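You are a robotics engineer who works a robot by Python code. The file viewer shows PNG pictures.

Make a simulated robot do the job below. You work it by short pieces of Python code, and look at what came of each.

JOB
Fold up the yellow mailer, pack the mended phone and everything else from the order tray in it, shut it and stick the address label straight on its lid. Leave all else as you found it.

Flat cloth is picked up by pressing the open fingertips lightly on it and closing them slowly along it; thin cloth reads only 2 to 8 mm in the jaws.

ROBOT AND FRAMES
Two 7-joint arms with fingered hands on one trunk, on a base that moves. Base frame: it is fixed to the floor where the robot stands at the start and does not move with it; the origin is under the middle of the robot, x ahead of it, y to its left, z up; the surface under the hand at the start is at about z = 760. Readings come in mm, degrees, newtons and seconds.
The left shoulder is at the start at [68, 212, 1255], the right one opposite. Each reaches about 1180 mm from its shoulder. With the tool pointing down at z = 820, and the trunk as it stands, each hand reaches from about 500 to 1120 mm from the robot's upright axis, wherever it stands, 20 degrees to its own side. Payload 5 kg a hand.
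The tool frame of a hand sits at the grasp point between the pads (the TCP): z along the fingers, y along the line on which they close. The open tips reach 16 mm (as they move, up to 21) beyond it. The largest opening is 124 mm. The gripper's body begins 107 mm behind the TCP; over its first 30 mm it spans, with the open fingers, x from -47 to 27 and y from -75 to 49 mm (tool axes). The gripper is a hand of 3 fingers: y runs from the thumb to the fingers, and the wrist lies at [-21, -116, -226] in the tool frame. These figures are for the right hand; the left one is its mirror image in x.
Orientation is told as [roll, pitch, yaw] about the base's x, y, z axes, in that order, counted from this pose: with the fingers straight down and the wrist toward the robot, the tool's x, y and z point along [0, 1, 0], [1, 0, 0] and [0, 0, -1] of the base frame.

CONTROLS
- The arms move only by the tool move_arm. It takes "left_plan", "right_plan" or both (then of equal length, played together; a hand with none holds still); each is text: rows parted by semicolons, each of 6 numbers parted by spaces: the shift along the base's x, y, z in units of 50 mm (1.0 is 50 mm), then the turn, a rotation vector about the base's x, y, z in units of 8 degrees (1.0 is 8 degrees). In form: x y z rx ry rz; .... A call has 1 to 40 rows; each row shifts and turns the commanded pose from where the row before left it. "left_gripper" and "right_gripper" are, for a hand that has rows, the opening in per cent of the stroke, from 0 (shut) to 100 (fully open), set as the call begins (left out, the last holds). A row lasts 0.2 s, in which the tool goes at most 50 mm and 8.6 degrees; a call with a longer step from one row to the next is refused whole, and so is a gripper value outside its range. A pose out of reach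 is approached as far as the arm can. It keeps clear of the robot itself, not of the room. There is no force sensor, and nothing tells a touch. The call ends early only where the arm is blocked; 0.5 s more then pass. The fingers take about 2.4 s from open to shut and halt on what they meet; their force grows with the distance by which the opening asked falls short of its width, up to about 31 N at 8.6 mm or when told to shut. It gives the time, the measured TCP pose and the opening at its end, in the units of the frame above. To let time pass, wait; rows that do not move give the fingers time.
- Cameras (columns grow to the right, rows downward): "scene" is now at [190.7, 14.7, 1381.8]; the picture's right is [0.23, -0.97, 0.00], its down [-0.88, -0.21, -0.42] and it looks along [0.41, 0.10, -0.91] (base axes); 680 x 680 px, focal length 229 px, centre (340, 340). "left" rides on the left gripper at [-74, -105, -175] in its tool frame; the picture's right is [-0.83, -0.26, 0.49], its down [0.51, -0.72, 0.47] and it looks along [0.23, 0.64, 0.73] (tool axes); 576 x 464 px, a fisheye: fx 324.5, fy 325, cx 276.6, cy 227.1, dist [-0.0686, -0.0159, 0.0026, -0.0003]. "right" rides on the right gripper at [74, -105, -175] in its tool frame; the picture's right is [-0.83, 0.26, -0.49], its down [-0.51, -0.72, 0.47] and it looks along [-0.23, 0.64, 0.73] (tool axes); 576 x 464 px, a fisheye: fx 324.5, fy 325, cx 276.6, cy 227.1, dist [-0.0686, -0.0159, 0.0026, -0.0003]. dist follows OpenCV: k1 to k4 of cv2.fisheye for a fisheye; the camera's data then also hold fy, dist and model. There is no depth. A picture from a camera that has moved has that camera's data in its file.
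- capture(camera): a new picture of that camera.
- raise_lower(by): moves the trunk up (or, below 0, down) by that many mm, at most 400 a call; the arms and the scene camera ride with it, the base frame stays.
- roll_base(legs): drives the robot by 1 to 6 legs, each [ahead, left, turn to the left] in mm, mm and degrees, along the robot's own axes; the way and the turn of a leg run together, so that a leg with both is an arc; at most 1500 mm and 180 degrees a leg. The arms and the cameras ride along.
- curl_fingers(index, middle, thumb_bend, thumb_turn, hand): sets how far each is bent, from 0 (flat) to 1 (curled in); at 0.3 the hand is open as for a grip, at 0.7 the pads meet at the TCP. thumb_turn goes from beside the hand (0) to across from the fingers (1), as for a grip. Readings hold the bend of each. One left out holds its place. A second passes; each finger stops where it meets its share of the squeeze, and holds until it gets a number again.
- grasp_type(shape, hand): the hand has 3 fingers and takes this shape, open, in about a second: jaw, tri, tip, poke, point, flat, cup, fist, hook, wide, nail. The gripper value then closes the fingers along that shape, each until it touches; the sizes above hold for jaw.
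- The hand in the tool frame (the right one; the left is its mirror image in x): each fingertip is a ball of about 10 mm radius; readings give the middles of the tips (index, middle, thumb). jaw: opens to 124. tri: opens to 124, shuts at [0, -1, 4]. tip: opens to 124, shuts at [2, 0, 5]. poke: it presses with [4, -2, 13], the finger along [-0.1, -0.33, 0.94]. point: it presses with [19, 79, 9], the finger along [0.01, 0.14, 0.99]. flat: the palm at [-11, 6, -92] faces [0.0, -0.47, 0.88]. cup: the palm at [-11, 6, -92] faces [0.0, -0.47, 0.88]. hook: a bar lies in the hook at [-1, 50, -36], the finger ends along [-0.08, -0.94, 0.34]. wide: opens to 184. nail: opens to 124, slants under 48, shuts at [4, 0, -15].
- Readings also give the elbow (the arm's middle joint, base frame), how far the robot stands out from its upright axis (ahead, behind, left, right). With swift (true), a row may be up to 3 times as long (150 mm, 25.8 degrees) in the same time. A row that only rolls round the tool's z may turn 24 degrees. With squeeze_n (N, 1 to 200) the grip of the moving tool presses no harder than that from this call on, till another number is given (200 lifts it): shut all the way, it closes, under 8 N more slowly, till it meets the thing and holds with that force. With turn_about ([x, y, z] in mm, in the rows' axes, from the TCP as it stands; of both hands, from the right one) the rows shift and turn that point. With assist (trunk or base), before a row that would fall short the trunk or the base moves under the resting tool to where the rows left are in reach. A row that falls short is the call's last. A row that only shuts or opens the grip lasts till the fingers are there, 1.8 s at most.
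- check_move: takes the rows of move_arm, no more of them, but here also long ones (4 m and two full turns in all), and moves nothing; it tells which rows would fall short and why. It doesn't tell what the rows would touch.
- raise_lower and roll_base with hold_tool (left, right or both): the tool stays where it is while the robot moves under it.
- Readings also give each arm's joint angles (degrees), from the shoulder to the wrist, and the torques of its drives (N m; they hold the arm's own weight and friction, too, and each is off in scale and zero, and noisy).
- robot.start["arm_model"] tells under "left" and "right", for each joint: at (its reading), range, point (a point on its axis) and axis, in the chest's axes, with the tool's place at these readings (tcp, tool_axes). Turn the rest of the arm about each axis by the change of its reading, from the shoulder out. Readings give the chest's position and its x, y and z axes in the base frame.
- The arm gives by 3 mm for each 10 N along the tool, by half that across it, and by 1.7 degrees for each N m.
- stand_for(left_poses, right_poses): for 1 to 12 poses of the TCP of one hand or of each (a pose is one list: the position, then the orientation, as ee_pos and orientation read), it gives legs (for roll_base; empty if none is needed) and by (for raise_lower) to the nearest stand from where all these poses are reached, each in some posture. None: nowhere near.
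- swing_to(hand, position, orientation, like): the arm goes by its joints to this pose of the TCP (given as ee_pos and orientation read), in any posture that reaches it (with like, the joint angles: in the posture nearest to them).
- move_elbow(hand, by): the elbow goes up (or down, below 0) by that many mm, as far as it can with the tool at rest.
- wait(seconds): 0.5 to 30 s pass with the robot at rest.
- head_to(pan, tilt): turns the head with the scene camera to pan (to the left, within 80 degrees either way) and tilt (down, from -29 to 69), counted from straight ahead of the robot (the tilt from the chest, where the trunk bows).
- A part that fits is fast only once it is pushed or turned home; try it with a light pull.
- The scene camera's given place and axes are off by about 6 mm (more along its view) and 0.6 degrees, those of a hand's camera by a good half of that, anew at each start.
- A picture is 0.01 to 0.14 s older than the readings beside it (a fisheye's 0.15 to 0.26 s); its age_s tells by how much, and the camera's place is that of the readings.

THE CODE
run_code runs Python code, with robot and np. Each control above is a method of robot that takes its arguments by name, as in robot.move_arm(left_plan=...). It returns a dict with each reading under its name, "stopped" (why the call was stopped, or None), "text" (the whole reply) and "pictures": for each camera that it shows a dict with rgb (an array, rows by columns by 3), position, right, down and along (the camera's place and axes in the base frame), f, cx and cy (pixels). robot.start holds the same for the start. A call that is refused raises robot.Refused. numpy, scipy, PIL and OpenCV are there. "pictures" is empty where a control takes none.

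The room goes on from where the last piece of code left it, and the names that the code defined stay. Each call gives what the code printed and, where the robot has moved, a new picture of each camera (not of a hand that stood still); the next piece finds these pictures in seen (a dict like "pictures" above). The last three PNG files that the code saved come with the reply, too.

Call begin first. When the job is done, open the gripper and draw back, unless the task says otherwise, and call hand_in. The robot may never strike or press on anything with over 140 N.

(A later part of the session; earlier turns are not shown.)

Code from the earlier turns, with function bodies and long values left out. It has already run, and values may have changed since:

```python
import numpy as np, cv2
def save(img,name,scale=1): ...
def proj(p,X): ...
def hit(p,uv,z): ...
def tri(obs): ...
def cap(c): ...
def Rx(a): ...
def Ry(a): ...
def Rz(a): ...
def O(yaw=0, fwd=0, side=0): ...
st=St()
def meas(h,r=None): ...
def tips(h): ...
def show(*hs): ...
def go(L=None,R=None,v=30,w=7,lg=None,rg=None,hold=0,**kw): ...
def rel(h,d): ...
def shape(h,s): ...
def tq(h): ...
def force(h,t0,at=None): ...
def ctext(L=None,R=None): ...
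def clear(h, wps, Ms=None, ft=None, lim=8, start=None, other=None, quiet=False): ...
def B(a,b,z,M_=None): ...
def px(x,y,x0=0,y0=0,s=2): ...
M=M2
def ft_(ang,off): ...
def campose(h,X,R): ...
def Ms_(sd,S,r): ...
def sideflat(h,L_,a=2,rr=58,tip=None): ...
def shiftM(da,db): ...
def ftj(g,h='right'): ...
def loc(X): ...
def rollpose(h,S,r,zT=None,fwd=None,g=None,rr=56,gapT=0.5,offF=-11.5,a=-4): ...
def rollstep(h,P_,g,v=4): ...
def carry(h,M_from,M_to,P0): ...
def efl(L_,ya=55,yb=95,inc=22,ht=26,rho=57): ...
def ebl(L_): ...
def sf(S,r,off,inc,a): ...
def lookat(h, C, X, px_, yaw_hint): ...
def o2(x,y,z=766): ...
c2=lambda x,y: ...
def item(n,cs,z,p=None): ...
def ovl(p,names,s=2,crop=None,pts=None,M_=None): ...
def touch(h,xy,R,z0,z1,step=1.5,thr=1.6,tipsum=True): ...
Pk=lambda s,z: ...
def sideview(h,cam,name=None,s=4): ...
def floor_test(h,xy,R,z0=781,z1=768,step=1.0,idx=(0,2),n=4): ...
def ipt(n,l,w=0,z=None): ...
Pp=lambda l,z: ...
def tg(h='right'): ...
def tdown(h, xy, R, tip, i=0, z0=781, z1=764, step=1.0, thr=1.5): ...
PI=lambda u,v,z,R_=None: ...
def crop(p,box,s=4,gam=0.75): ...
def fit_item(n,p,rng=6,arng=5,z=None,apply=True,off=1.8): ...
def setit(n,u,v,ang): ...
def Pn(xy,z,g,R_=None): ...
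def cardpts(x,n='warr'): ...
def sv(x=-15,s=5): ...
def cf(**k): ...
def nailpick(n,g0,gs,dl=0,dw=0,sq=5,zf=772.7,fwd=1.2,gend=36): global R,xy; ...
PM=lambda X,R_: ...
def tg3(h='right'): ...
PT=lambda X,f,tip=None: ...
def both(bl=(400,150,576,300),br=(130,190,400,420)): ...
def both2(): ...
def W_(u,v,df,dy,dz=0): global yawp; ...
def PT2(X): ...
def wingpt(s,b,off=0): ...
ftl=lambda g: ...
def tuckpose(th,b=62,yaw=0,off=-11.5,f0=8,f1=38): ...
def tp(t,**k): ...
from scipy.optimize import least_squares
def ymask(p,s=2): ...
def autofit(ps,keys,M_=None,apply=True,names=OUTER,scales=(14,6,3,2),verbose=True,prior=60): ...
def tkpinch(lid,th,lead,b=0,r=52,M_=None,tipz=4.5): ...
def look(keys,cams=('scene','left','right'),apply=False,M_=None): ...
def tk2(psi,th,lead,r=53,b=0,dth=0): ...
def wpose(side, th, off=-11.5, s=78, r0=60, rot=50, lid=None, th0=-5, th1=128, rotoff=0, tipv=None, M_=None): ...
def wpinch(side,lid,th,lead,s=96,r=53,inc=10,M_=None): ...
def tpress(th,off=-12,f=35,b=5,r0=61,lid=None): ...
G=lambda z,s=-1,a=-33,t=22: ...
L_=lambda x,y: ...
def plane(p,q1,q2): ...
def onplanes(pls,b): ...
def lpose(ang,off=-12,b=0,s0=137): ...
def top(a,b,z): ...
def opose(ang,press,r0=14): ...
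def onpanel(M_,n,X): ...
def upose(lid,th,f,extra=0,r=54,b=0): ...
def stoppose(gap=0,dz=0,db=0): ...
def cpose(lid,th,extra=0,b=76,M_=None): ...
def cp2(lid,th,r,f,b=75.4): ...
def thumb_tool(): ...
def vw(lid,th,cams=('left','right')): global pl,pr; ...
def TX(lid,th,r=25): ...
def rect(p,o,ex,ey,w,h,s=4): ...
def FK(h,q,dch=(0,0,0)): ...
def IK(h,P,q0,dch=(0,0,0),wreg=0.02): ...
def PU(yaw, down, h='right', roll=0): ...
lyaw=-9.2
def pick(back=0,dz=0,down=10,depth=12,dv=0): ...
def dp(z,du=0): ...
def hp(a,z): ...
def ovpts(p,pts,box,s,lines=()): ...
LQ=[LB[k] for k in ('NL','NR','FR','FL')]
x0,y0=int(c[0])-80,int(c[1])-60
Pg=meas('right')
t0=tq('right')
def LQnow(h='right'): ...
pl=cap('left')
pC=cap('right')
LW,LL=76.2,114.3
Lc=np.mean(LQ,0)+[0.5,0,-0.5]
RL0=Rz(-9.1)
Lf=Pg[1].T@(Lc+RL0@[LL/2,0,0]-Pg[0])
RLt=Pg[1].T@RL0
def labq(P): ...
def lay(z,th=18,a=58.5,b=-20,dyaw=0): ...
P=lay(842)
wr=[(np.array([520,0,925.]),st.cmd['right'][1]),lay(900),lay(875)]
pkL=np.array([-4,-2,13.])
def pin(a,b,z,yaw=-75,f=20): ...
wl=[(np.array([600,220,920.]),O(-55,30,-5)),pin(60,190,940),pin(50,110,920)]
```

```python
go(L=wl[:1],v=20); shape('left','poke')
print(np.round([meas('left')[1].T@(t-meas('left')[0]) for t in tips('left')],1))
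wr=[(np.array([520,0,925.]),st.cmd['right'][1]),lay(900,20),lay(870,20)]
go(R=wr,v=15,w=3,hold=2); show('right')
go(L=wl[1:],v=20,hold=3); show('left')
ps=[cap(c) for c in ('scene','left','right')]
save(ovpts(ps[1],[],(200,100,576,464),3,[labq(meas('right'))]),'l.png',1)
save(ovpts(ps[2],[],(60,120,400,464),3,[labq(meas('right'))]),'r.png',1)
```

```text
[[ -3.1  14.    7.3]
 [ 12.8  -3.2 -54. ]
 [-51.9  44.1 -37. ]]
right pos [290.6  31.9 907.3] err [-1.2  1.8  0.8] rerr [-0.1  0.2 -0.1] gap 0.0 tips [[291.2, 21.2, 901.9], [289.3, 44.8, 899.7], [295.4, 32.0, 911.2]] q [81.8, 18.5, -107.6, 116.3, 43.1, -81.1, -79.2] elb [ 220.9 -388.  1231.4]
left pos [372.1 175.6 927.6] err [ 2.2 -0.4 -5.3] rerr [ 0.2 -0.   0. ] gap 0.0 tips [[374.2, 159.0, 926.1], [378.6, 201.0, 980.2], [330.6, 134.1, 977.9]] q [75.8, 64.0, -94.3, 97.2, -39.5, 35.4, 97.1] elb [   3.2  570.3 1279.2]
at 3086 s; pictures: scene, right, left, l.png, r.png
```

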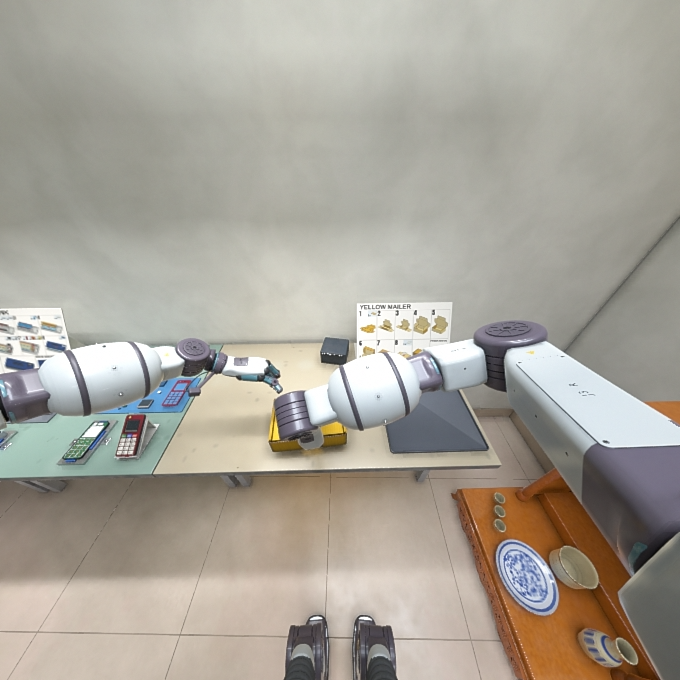

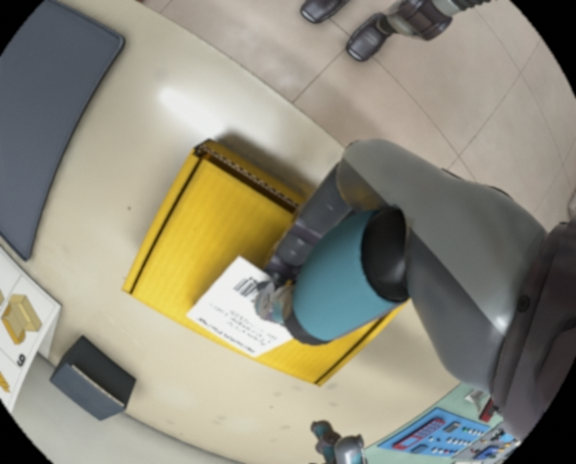

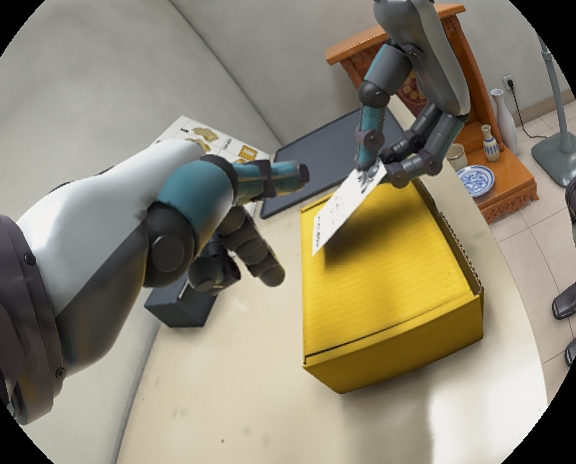

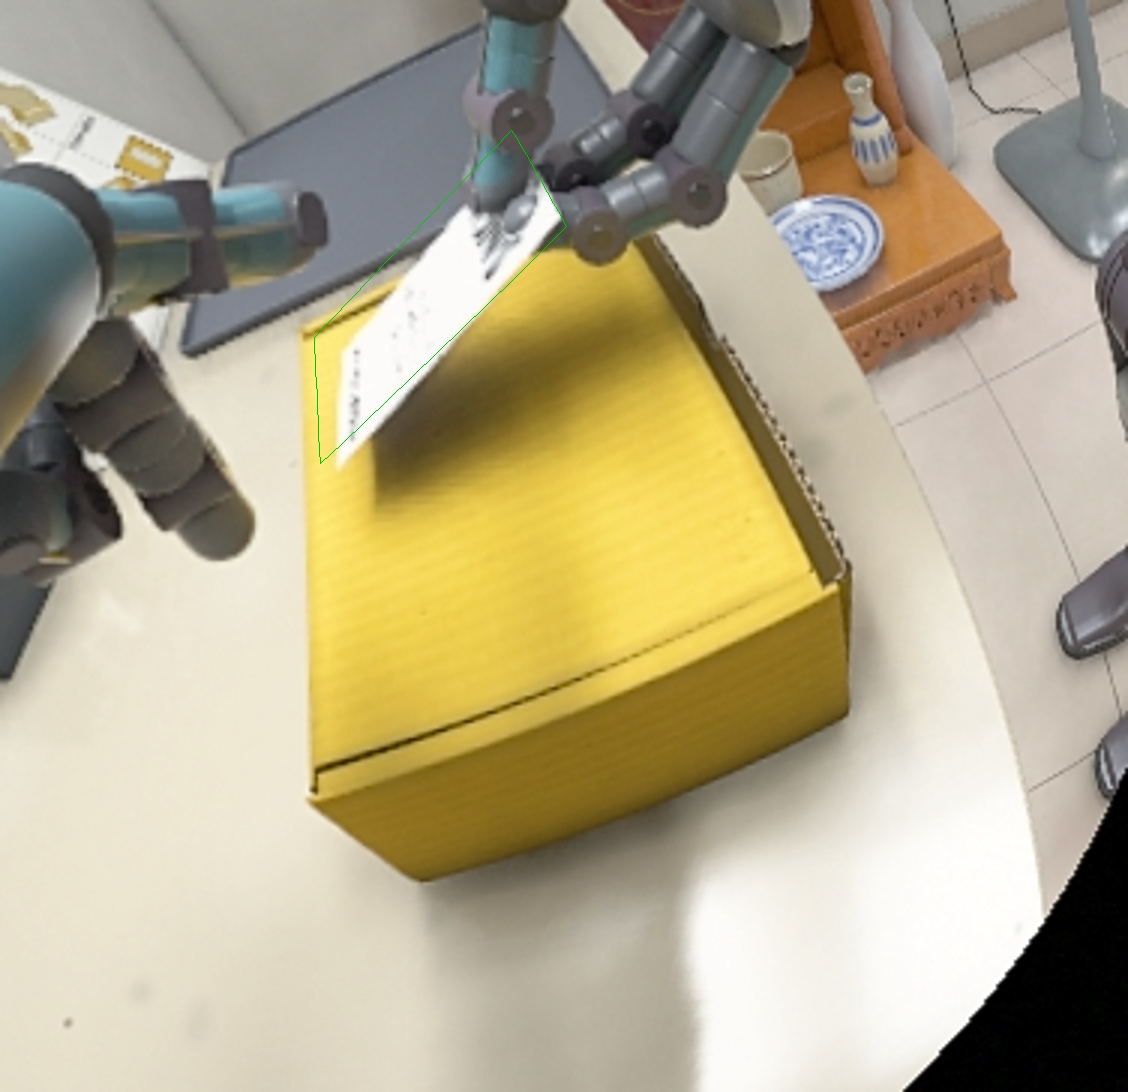

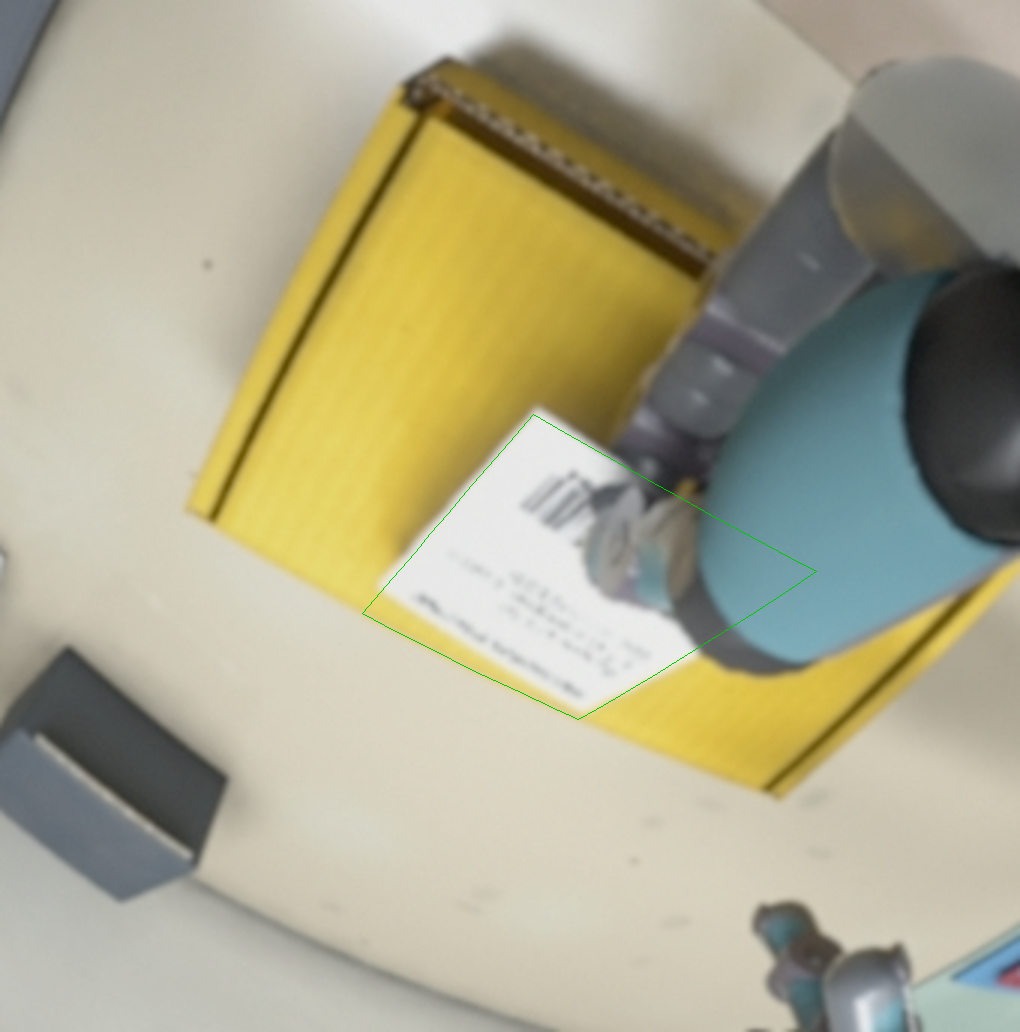

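```python
save(crop(ps[1],(295,145,405,265),9),'l.png',1)
save(crop(ps[2],(175,245,305,370),8),'r.png',1)
print(st.r['right_bend'] if 'right_bend' in st.r else None)
P=meas('right'); print(np.round([P[1].T@(t-P[0]) for t in tips('right')],1))
```

```text
[0.71, 0.72, 0.71, 1.0]
[[  6.5   7.7   4.2]
 [-15.6   3.9   3.2]
 [  0.5  -5.8   2.1]]
at 3086 s; pictures: l.png, r.png
```

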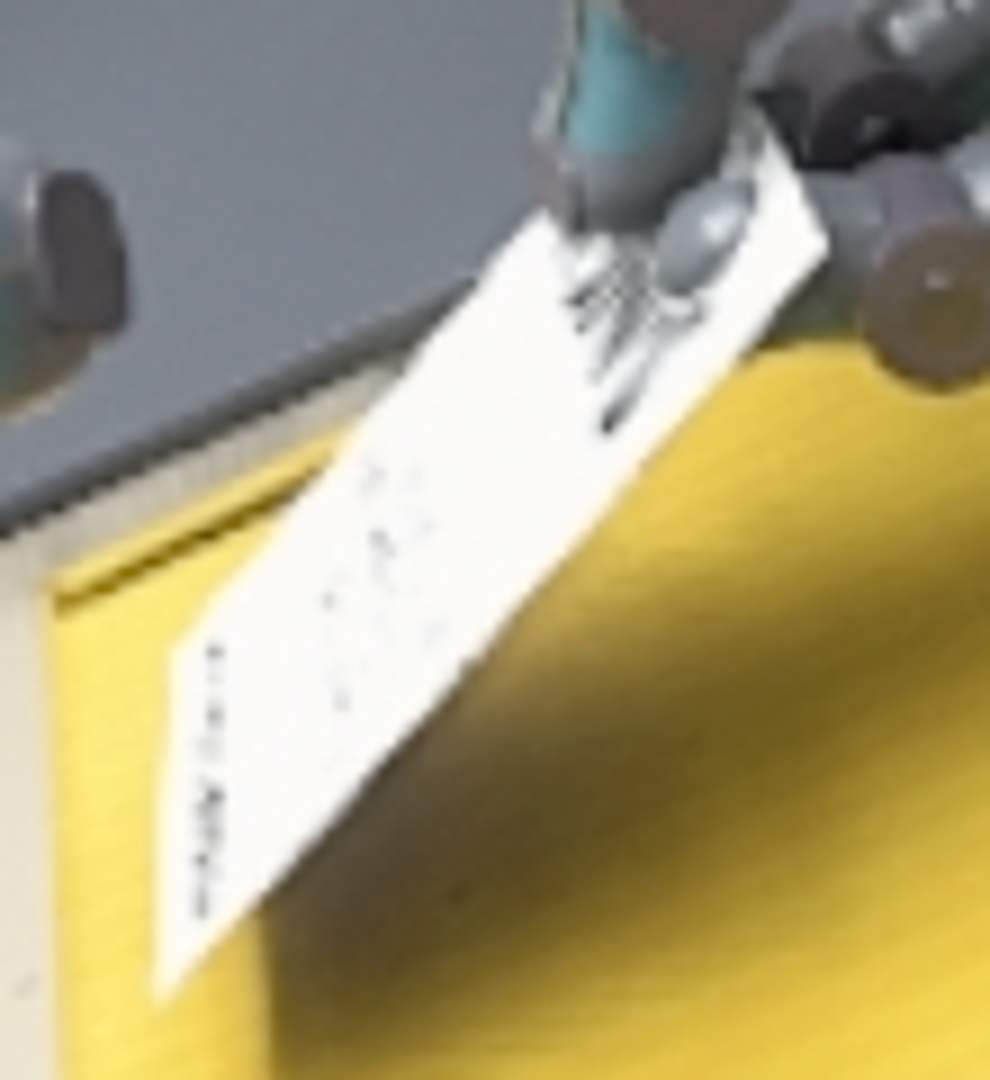

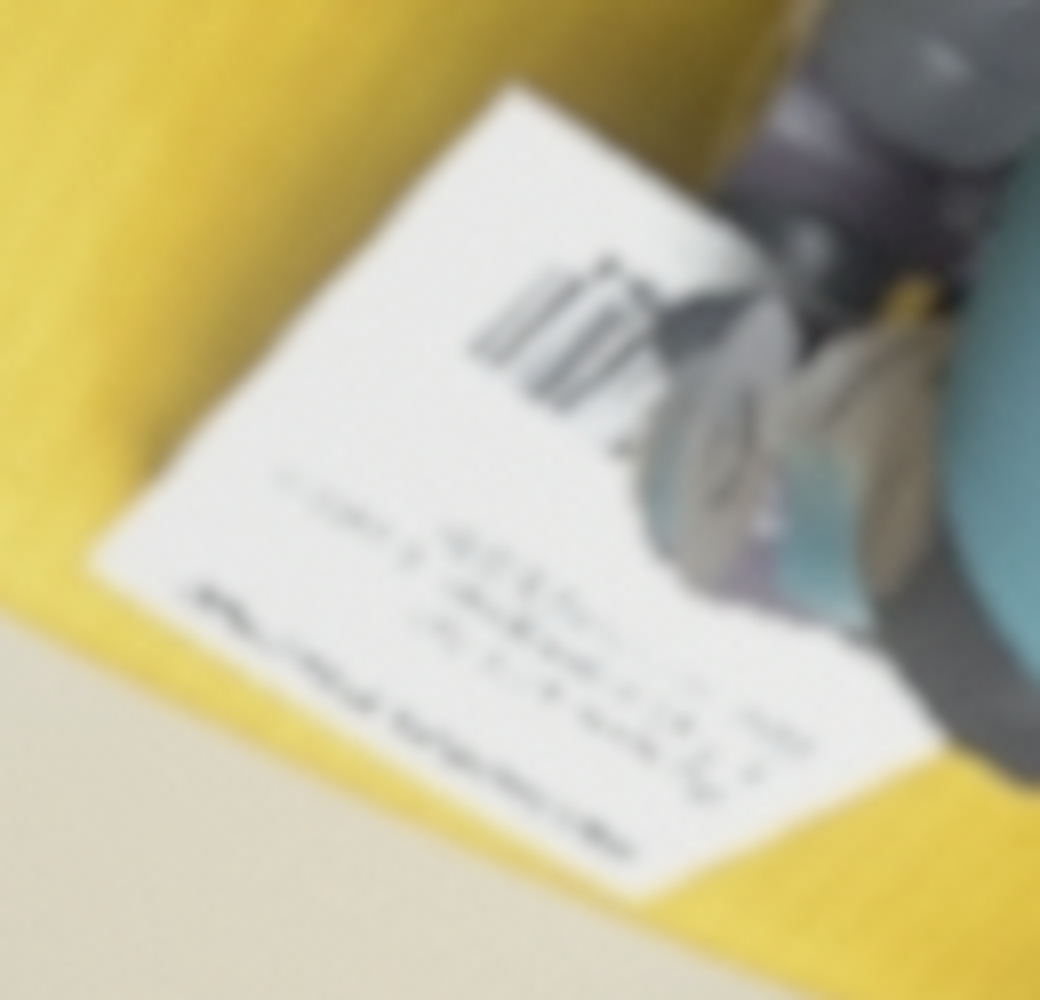

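```python
pl,pr=ps[1],ps[2]
oL={'FL':px(157,1005,295,145,9),'FR':px(172,655,295,145,9),'NL':px(832,243,295,145,9)}
oR={'NR':px(515,78,175,245,8),'FR':px(82,565,175,245,8),'FL':px(635,905,175,245,8)}
bR={'BR':px(187,511,60,120,3),'BL':px(779,799,60,120,3),'FR':px(403,85,60,120,3)}
bL={'BL':px(309,799,200,100,3),'FL':px(838,590,200,100,3),'BR':px(302,327,200,100,3)}
for k,v in bR.items(): print('R',k,loc(hit(pr,v,841)).round(1))
for k,v in bL.items(): print('L',k,loc(hit(pl,v,841)).round(1))
for k in ('BL','BR'): t=tri([(pr,bR[k]),(pl,bL[k])]); print(k,loc(t[0]).round(1),t[1])
LC={'NL':(-LL,LW/2,0),'NR':(-LL,-LW/2,0),'FR':(0,-LW/2,0),'FL':(0,LW/2,0)}
def labpose(x):
    return B(x[0],x[1],x[2]), Rz(M['yaw']+x[5])@Ry(x[4])@Rx(x[3])
def fitlab(obs,x0=(58,-20,870,0,20,0)):
    def f_(x):
        F,Rl=labpose(x); return np.concatenate([np.array(proj(p,F+Rl@np.array(LC[k])))-uv for p,o in obs for k,uv in o.items()])
    s=least_squares(f_,np.array(x0,float)); print('lab a,b,z,roll,tilt,yaw',s.x.round(1),'res',s.fun.round(1)); return s.x
x=fitlab([(pl,oL),(pr,oR)]); fitlab([(pr,oR)]); fitlab([(pl,oL)])
for k in ('FL','FR'): t=tri([(pr,oR[k]),(pl,oL[k])]); print(k,loc(t[0]).round(1),t[1])
print([loc(q).round(1) for q in labq(meas('right'))])
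```

```text
R BR [  83.1 -121.5   79. ]
R BL [ 83.2 127.1  79. ]
R FR [ -78.1 -121.5   79. ]
L BL [ 79.9 126.1  79. ]
L FL [-79.2 127.3  79. ]
L BR [  78.9 -121.3   79. ]
BL [ 80.8 126.   79.8] [array([ 0.6, -0.8]), array([-1.4, -0.2])]
BR [  79.9 -121.    80.3] [array([ 0.8, -1.2]), array([-1. , -0.3])]
lab a,b,z,roll,tilt,yaw [ 53.3 -18.  863.5   5.3  24.2   0.4] res [-1.5 -0.2 -1.4 -0.5 -0.7  0.1  0.1 -0.4  1.  -0.3  0.8 -1.8]
lab a,b,z,roll,tilt,yaw [ 52.2 -19.1 866.8   6.1  24.5   0.1] res [ 0.  0.  0. -0. -0. -0.]
lab a,b,z,roll,tilt,yaw [ 52.3 -18.4 861.9   5.6  24.6   0.6] res [ 0.  0. -0. -0.  0.  0.]
FL [ 54.5  20.2 105.1] [array([ 1. , -1.4]), array([-1.7, -0.3])]
FR [ 52.  -56.4  97.4] [array([ 0.8, -1.1]), array([-1. , -0.2])]
[array([-50.2,  19.7, 147.6]), array([-50.4, -56.5, 147.7]), array([ 56.9, -56.8, 108.3]), array([ 57. ,  19.4, 108.2])]
at 3086 s; pictures: none, as the robot has not moved
```

```python
F,Rl=labpose([52.8,-18.3,864,5.6,24.4,0.3]); P=meas('right')
Lf=P[1].T@(F-P[0]); RLt=P[1].T@Rl
c=B(0.7,2.5,0); M['u'],M['v']=c[0],c[1]
corr=st.cmd['right'][0]-P[0]; print(corr)
def lay2(z,th=22,a=58.5,b=-20,dyaw=0):
    P=lay(z,th,a,b,dyaw); return (P[0]+corr,P[1])
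clear('right',[lay2(841)],ft=ftj(0),lim=12,start=lay2(841))
go(R=[lay2(862),lay2(850)],L=[pin(50,60,915),pin(52,35,905)],v=8,w=2,hold=2); show()
pl=cap('left'); pr=cap('right')
def lv(s=7):
    Q=labq(meas('right'))
    for p,n in ((pl,'l.png'),(pr,'r.png')):
        uv=np.array([proj(p,q) for q in Q]); x0,y0=(uv.min(0)-18).astype(int); x1,y1=(uv.max(0)+18).astype(int)
        print(n,x0,y0,s); save(ovpts(p,[],(x0,y0,x1,y1),s,[Q]),n,1)
lv()
```

```text
[ 1.6 -1.4 -0.6]
right near: {'F/f1': (5, 0)}
left pos [383.2 105.3 914.5] err [ 2.6  1.  -3.4] rerr [ 0.2 -0.   0. ] gap 0.0 tips [[385.3, 88.9, 912.3], [389.6, 130.7, 967.1], [341.2, 62.8, 963.0]] q [76.9, 57.8, -96.8, 97.6, -43.3, 29.4, 102.7] elb [  40.3  546.4 1267.9]
right pos [294.8  32.1 889.4] err [-1.6  0.1  0.6] rerr [-0.2  0.3 -0.1] gap 0.0 tips [[297.4, 23.7, 884.3], [292.5, 49.2, 878.3], [296.2, 38.1, 892.1]] q [81.6, 15.8, -110.6, 113.7, 40.8, -83.6, -80.4] elb [ 219.1 -364.8 1228.3]
l.png 292 157 7
r.png 169 235 7
at 3089 s; pictures: scene, right, left, l.png, r.png
```

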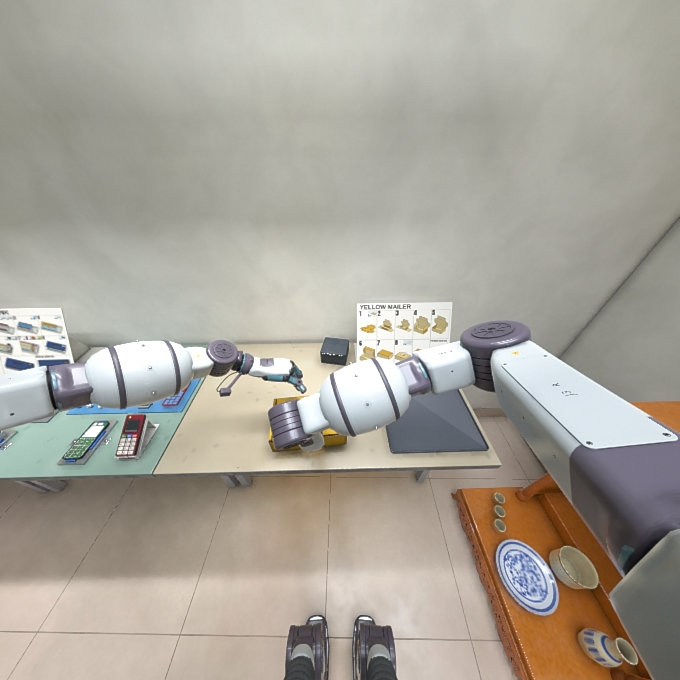

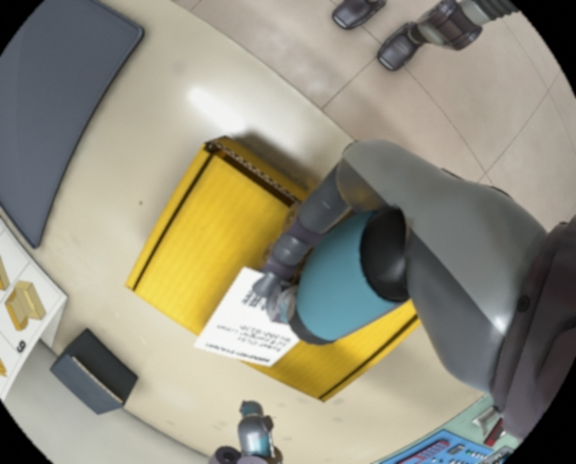

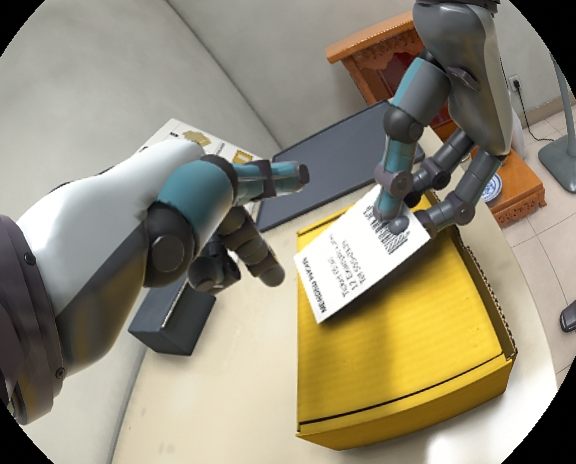

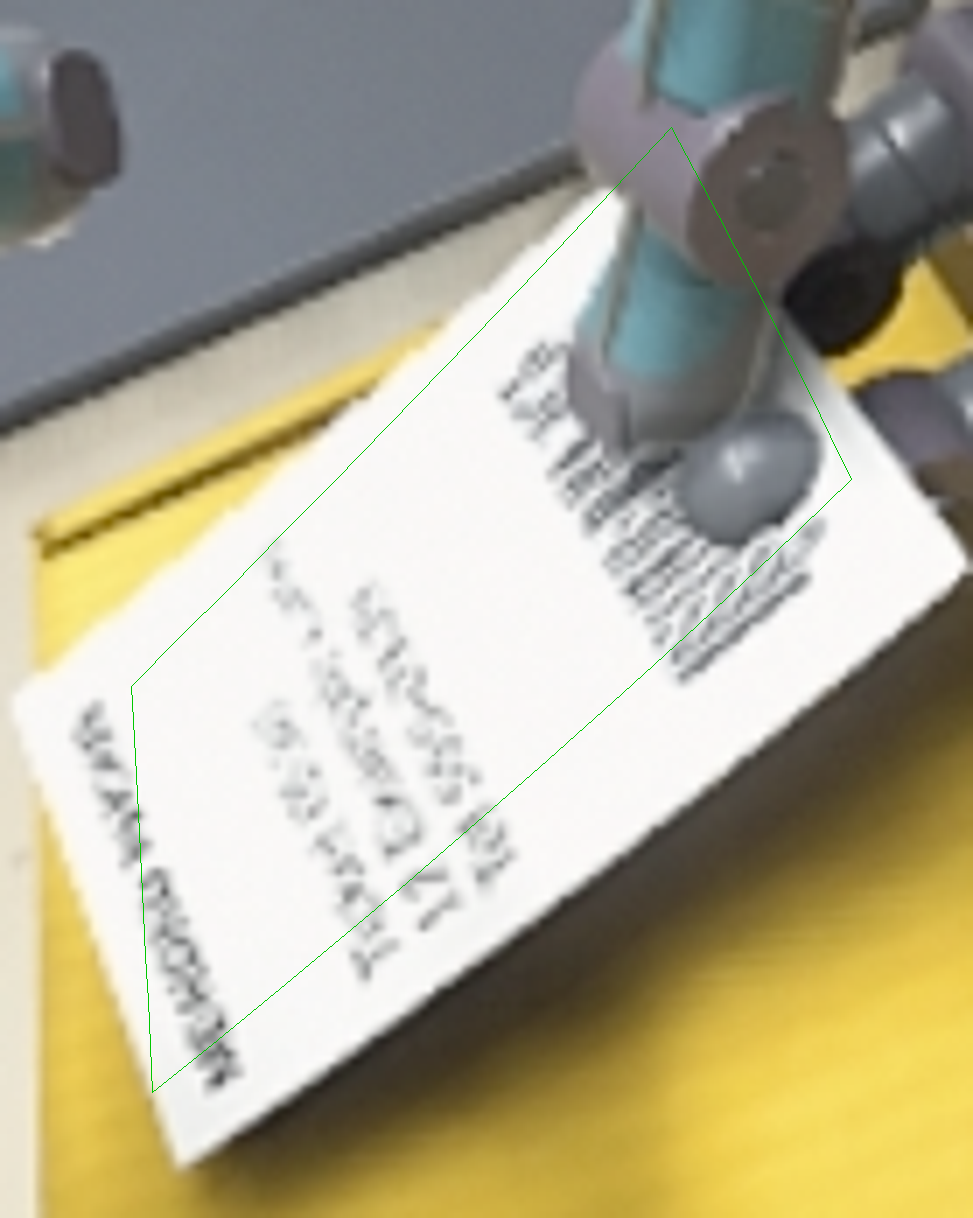

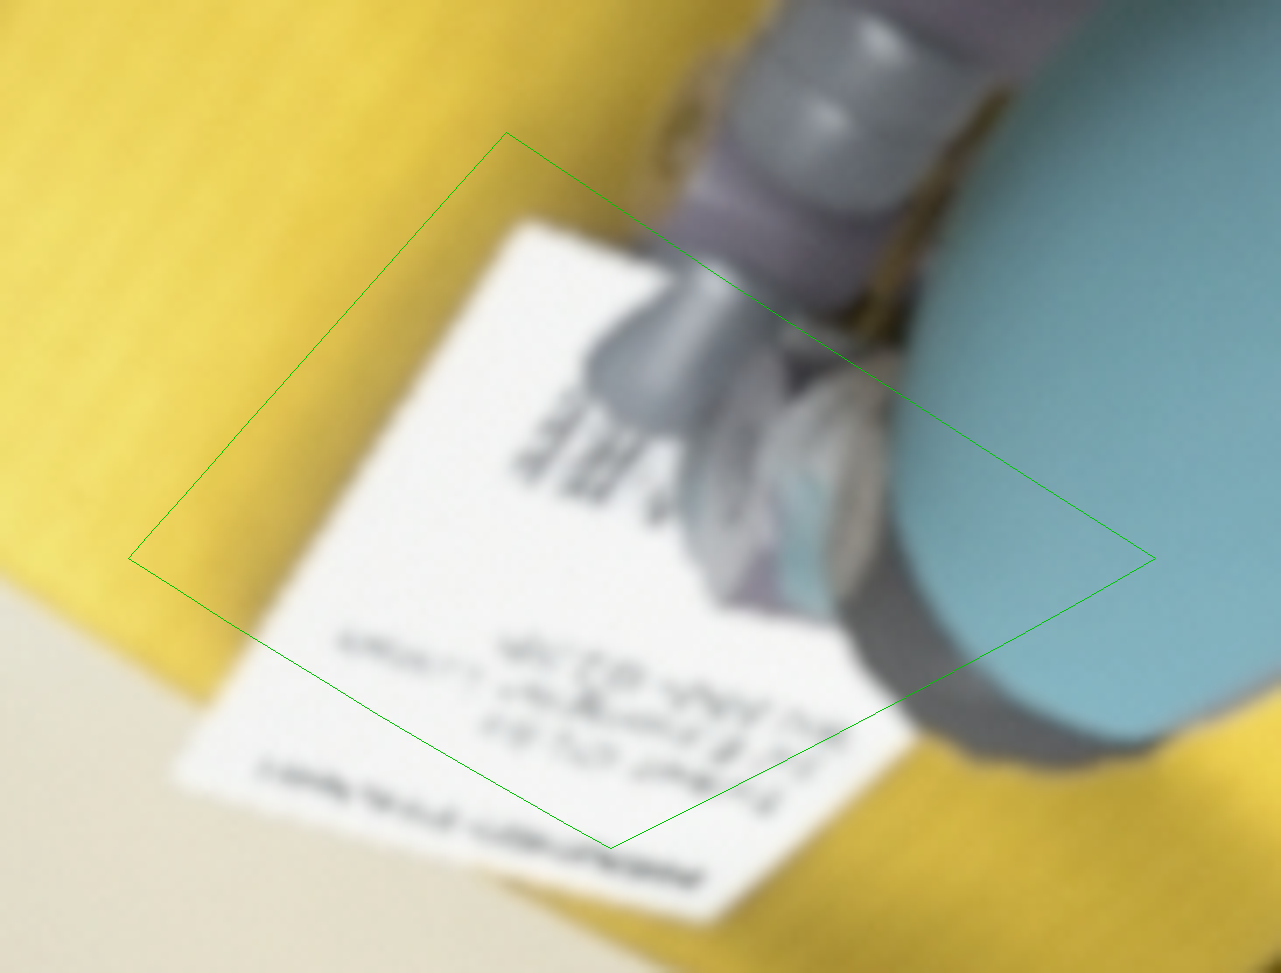

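```python
oL={'FL':px(180,1172,292,157,7),'FR':px(8,705,292,157,7),'NL':px(976,572,292,157,7)}
oR={'NR':px(520,212,169,235,7),'FR':px(166,783,169,235,7),'FL':px(715,928,169,235,7)}
x=fitlab([(pl,oL),(pr,oR)],(58,-20,860,-20,15,0))
F,Rl=labpose(x); print([loc(F+Rl@np.array(v)).round(1) for v in LC.values()])
P=meas('right'); print(np.round([P[1].T@(t-P[0]) for t in tips('right')],1), st.r['right_bend'])
print('tips in label frame',np.round([Rl.T@(t-F) for t in tips('right')],1))
save(crop(pl,(330,110,500,290),6),'l.png',1)
```

```text
lab a,b,z,roll,tilt,yaw [ 61.4  -4.2 862.3 -13.9  11.7   7. ] res [-2.  -0.1 -1.4  0.1 -0.7 -0.9  0.8 -0.6  1.5  0.   0.3 -2.5]
[array([-56.1,  18.6, 114.6]), array([-43.3, -54.3, 132.5]), array([ 67.7, -40.7, 109.3]), array([55. , 32.3, 91.4])]
[[  8.1   4.5   4.1]
 [-18.3   8.2   4.6]
 [ -5.5  -3.9   0.4]] [0.71, 0.7, 0.73, 1.0]
tips in label frame [[-102.4  -16.3   -2.8]
 [-100.1   10.2   -2.1]
 [-101.9   -4.4    8.5]]
at 3089 s; pictures: l.png
```

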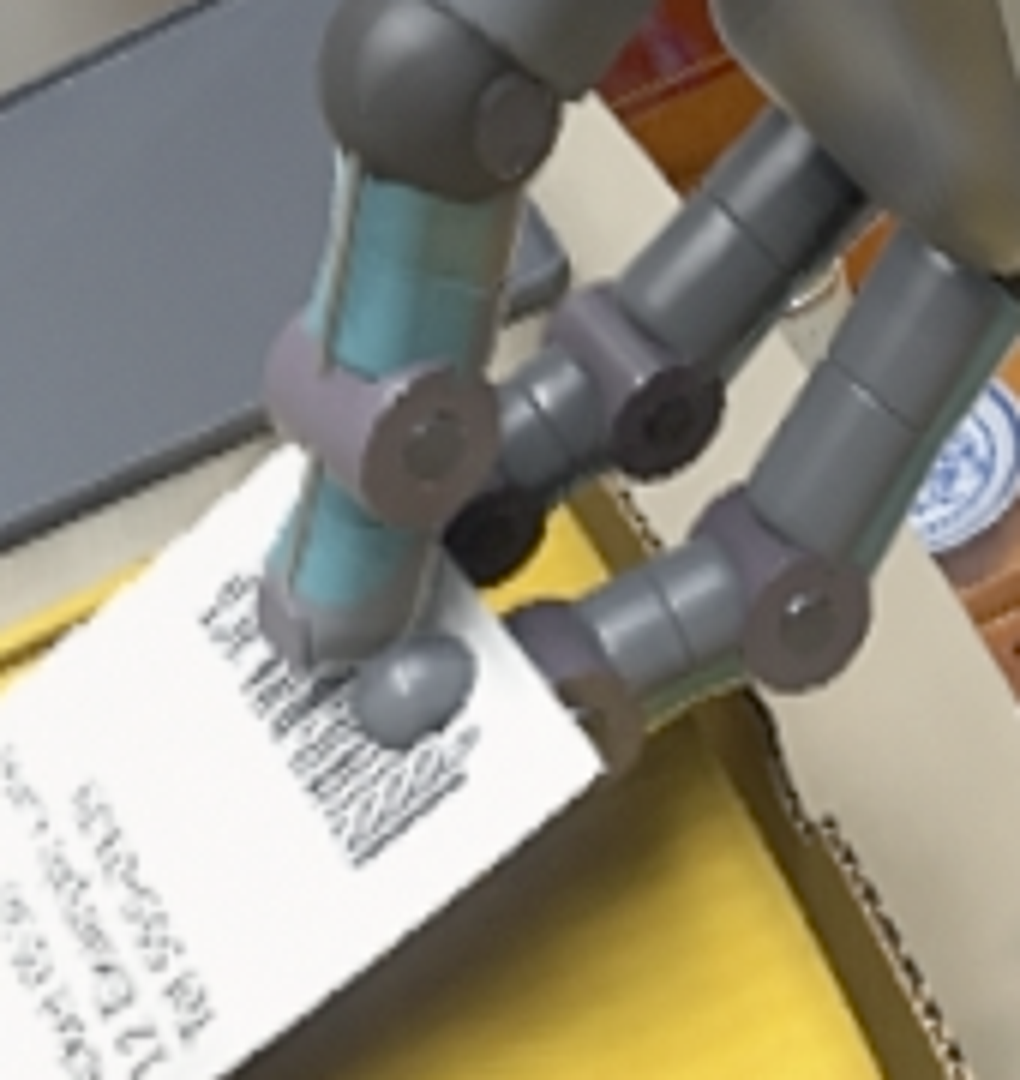

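```python
Cn=F+Rl@[-LL/2,0,0]; print(loc(Cn))
P0=st.cmd['right']; Q=Rz(-6.5)
tgt=B(3,-20,Cn[2]+3)
P1=(tgt+Q@(P0[0]-Cn),Q@P0[1])
go(R=[P1],v=8,w=3,squeeze_n=2,hold=1)
P=meas('right'); print(np.round([P[1].T@(t-P[0]) for t in tips('right')],1), st.r['right_bend'], st.r['right_finger_gap'])
pl=cap('left'); pr=cap('right')
save(crop(pl,(280,150,450,340),6),'l.png',1); save(crop(pr,(170,235,340,390),6),'r.png',1)
```

```text
[  5.8 -11.  111.9]
[[  8.8   6.6   4.1]
 [-15.4   6.4   4.3]
 [  1.3  -8.9   2.7]] [0.71, 0.71, 0.7, 1.0] 0.0
at 3090 s; pictures: scene, right, l.png, r.png
```

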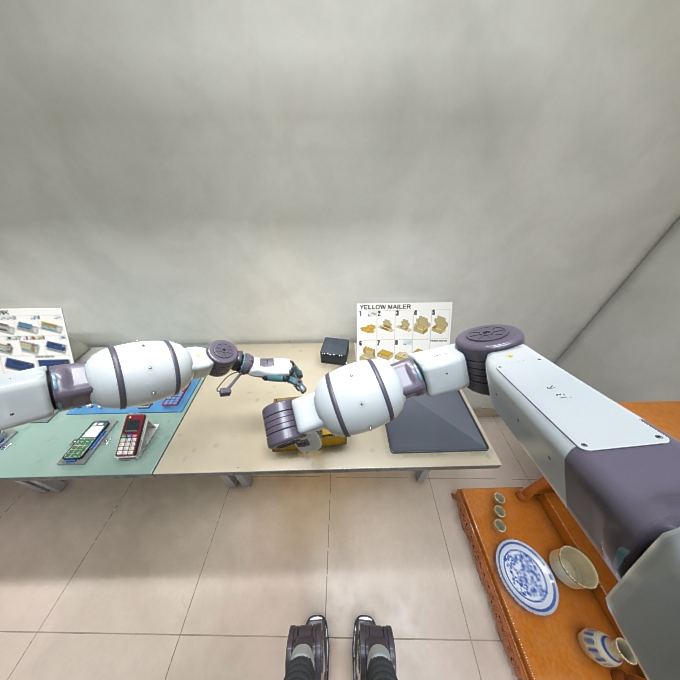

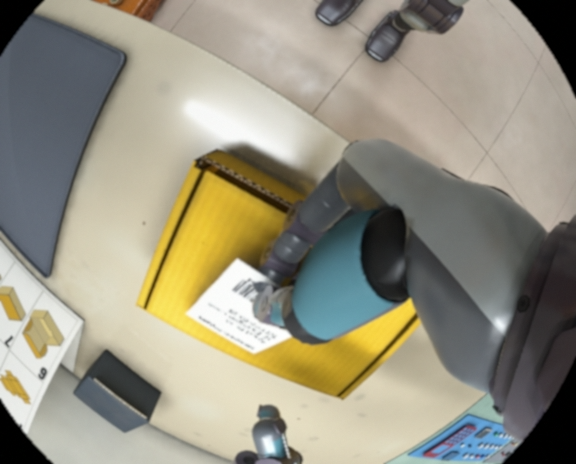

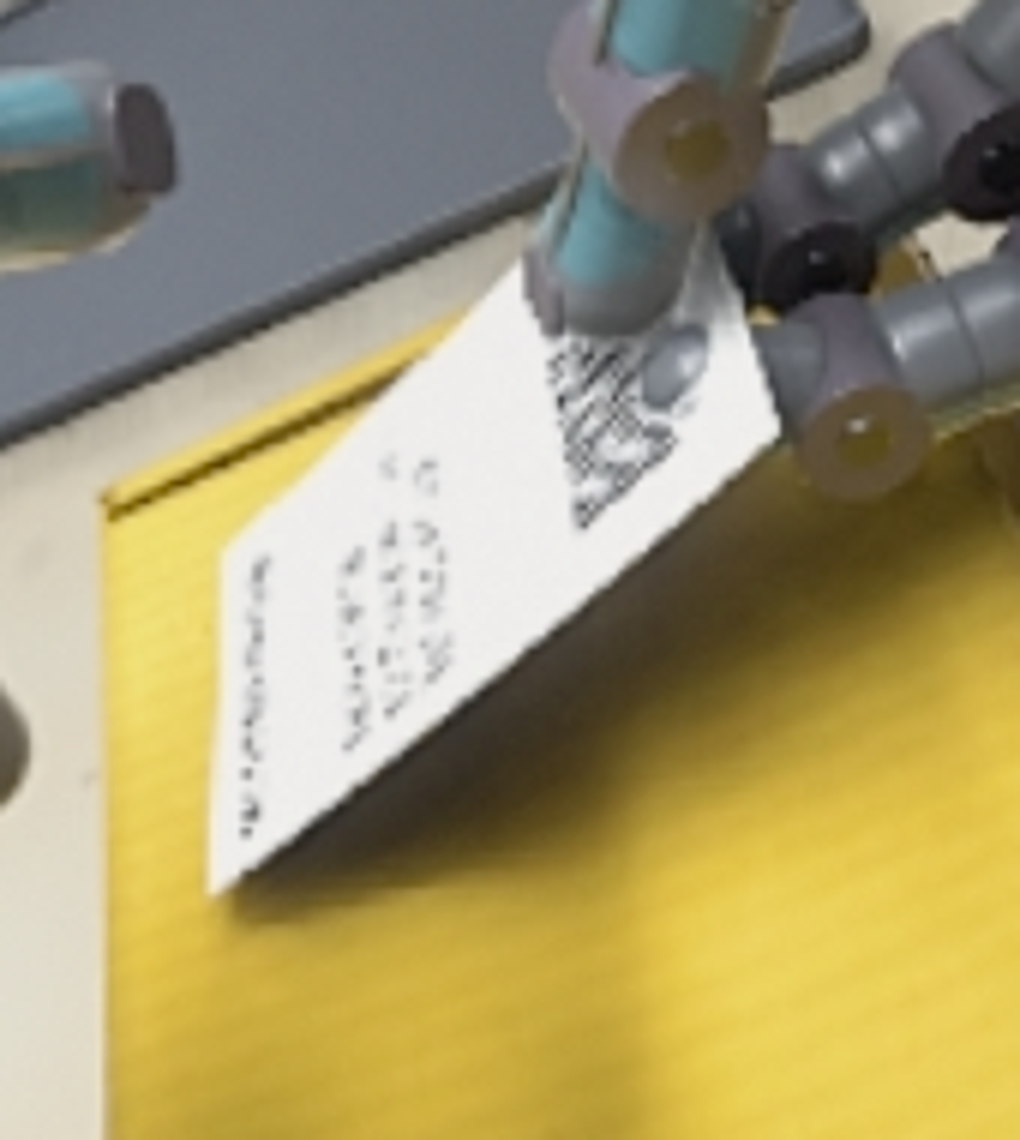

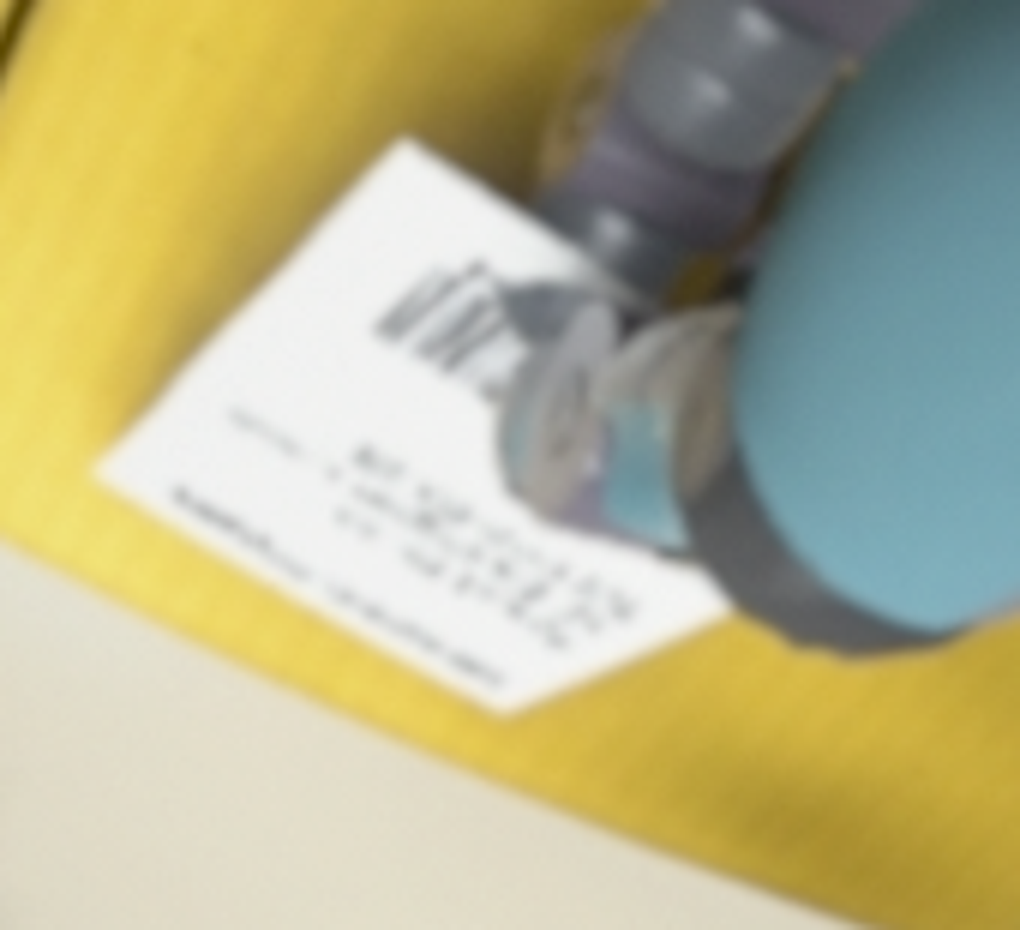

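```python
oL={'FL':px(207,900,280,150,6),'FR':px(222,555,280,150,6),'NL':px(783,432,280,150,6)}
oR={'NR':px(405,132,170,235,6),'FR':px(88,472,170,235,6),'FL':px(508,720,170,235,6)}
x=fitlab([(pl,oL),(pr,oR)],(58,-20,855,0,20,0)); fitlab([(pl,oL)],x); fitlab([(pr,oR)],x)
F,Rl=labpose(x); print([loc(F+Rl@np.array(v)).round(1) for v in LC.values()])
print('tips in label frame',np.round([Rl.T@(t-F) for t in tips('right')],1))
print('box',[loc(hit(pr,uv,841)).round(1) for uv in [(137.5,304),(342,399),(195,162)]], loc(hit(pl,px(97,493,280,150,6),841)).round(1))
```

```text
lab a,b,z,roll,tilt,yaw [ 54.5 -39.  848.7  -2.   23.5  -6.8] res [-0.4 -0.5 -0.6 -0.9 -1.1  0.3  0.  -0.7  1.5  0.7  0.4 -1.4]
lab a,b,z,roll,tilt,yaw [ 54.  -37.9 848.6  -1.2  23.2  -6.2] res [ 0. -0. -0.  0.  0.  0.]
lab a,b,z,roll,tilt,yaw [ 50.1 -40.5 854.7  -1.5  24.7  -7.5] res [-0.  0.  0.  0.  0.  0.]
[array([-45.7,  11.2, 131. ]), array([-53.6, -64.5, 133.5]), array([ 50.5, -76.9,  87.9]), array([58.4, -1.1, 85.5])]
tips in label frame [[-102.6  -10.3   -5.6]
 [-102.1   13.8   -6.9]
 [-102.5   -1.8    9.5]]
box [array([  80. , -125.2,   79. ]), array([ 81.4, 121.8,  79. ]), array([ -77.4, -125.7,   79. ])] [  80.8 -124.8   79. ]
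at 3090 s; pictures: none, as the robot has not moved
```

```python
def settle_model(x):
    global Lf,RLt,corr
    F,Rl=labpose(x); P=meas('right'); Lf=P[1].T@(F-P[0]); RLt=P[1].T@Rl
def move_label(x_from,x_to,**kw):
    F0,R0_=labpose(x_from); F1,R1_=labpose(x_to); Q=R1_@R0_.T; P0=st.cmd['right']
    return (F1+Q@(P0[0]-F0),Q@P0[1])
x=np.array([54,-38.7,849,-1.6,23.5,-6.7]); settle_model(x)
xt=[58.5,-20,849,0,22.5,0]
go(R=[move_label(x,xt)],v=7,w=2,squeeze_n=1.3,hold=1)
P=meas('right'); print(np.round([P[1].T@(t-P[0]) for t in tips('right')],1), st.r['right_bend'], st.r['right_finger_gap'])
pl=cap('left'); pr=cap('right')
Q=labq(meas('right'))
save(ovpts(pl,[],(280,150,450,340),6,[Q]),'l.png',1); save(ovpts(pr,[],(170,235,340,390),6,[Q]),'r.png',1)
```

```text
[[  9.5   8.2   4.6]
 [-16.4   5.8   3.6]
 [  0.4  -8.4   3.4]] [0.7, 0.71, 0.7, 1.0] 0.0
at 3092 s; pictures: scene, right, l.png, r.png
```

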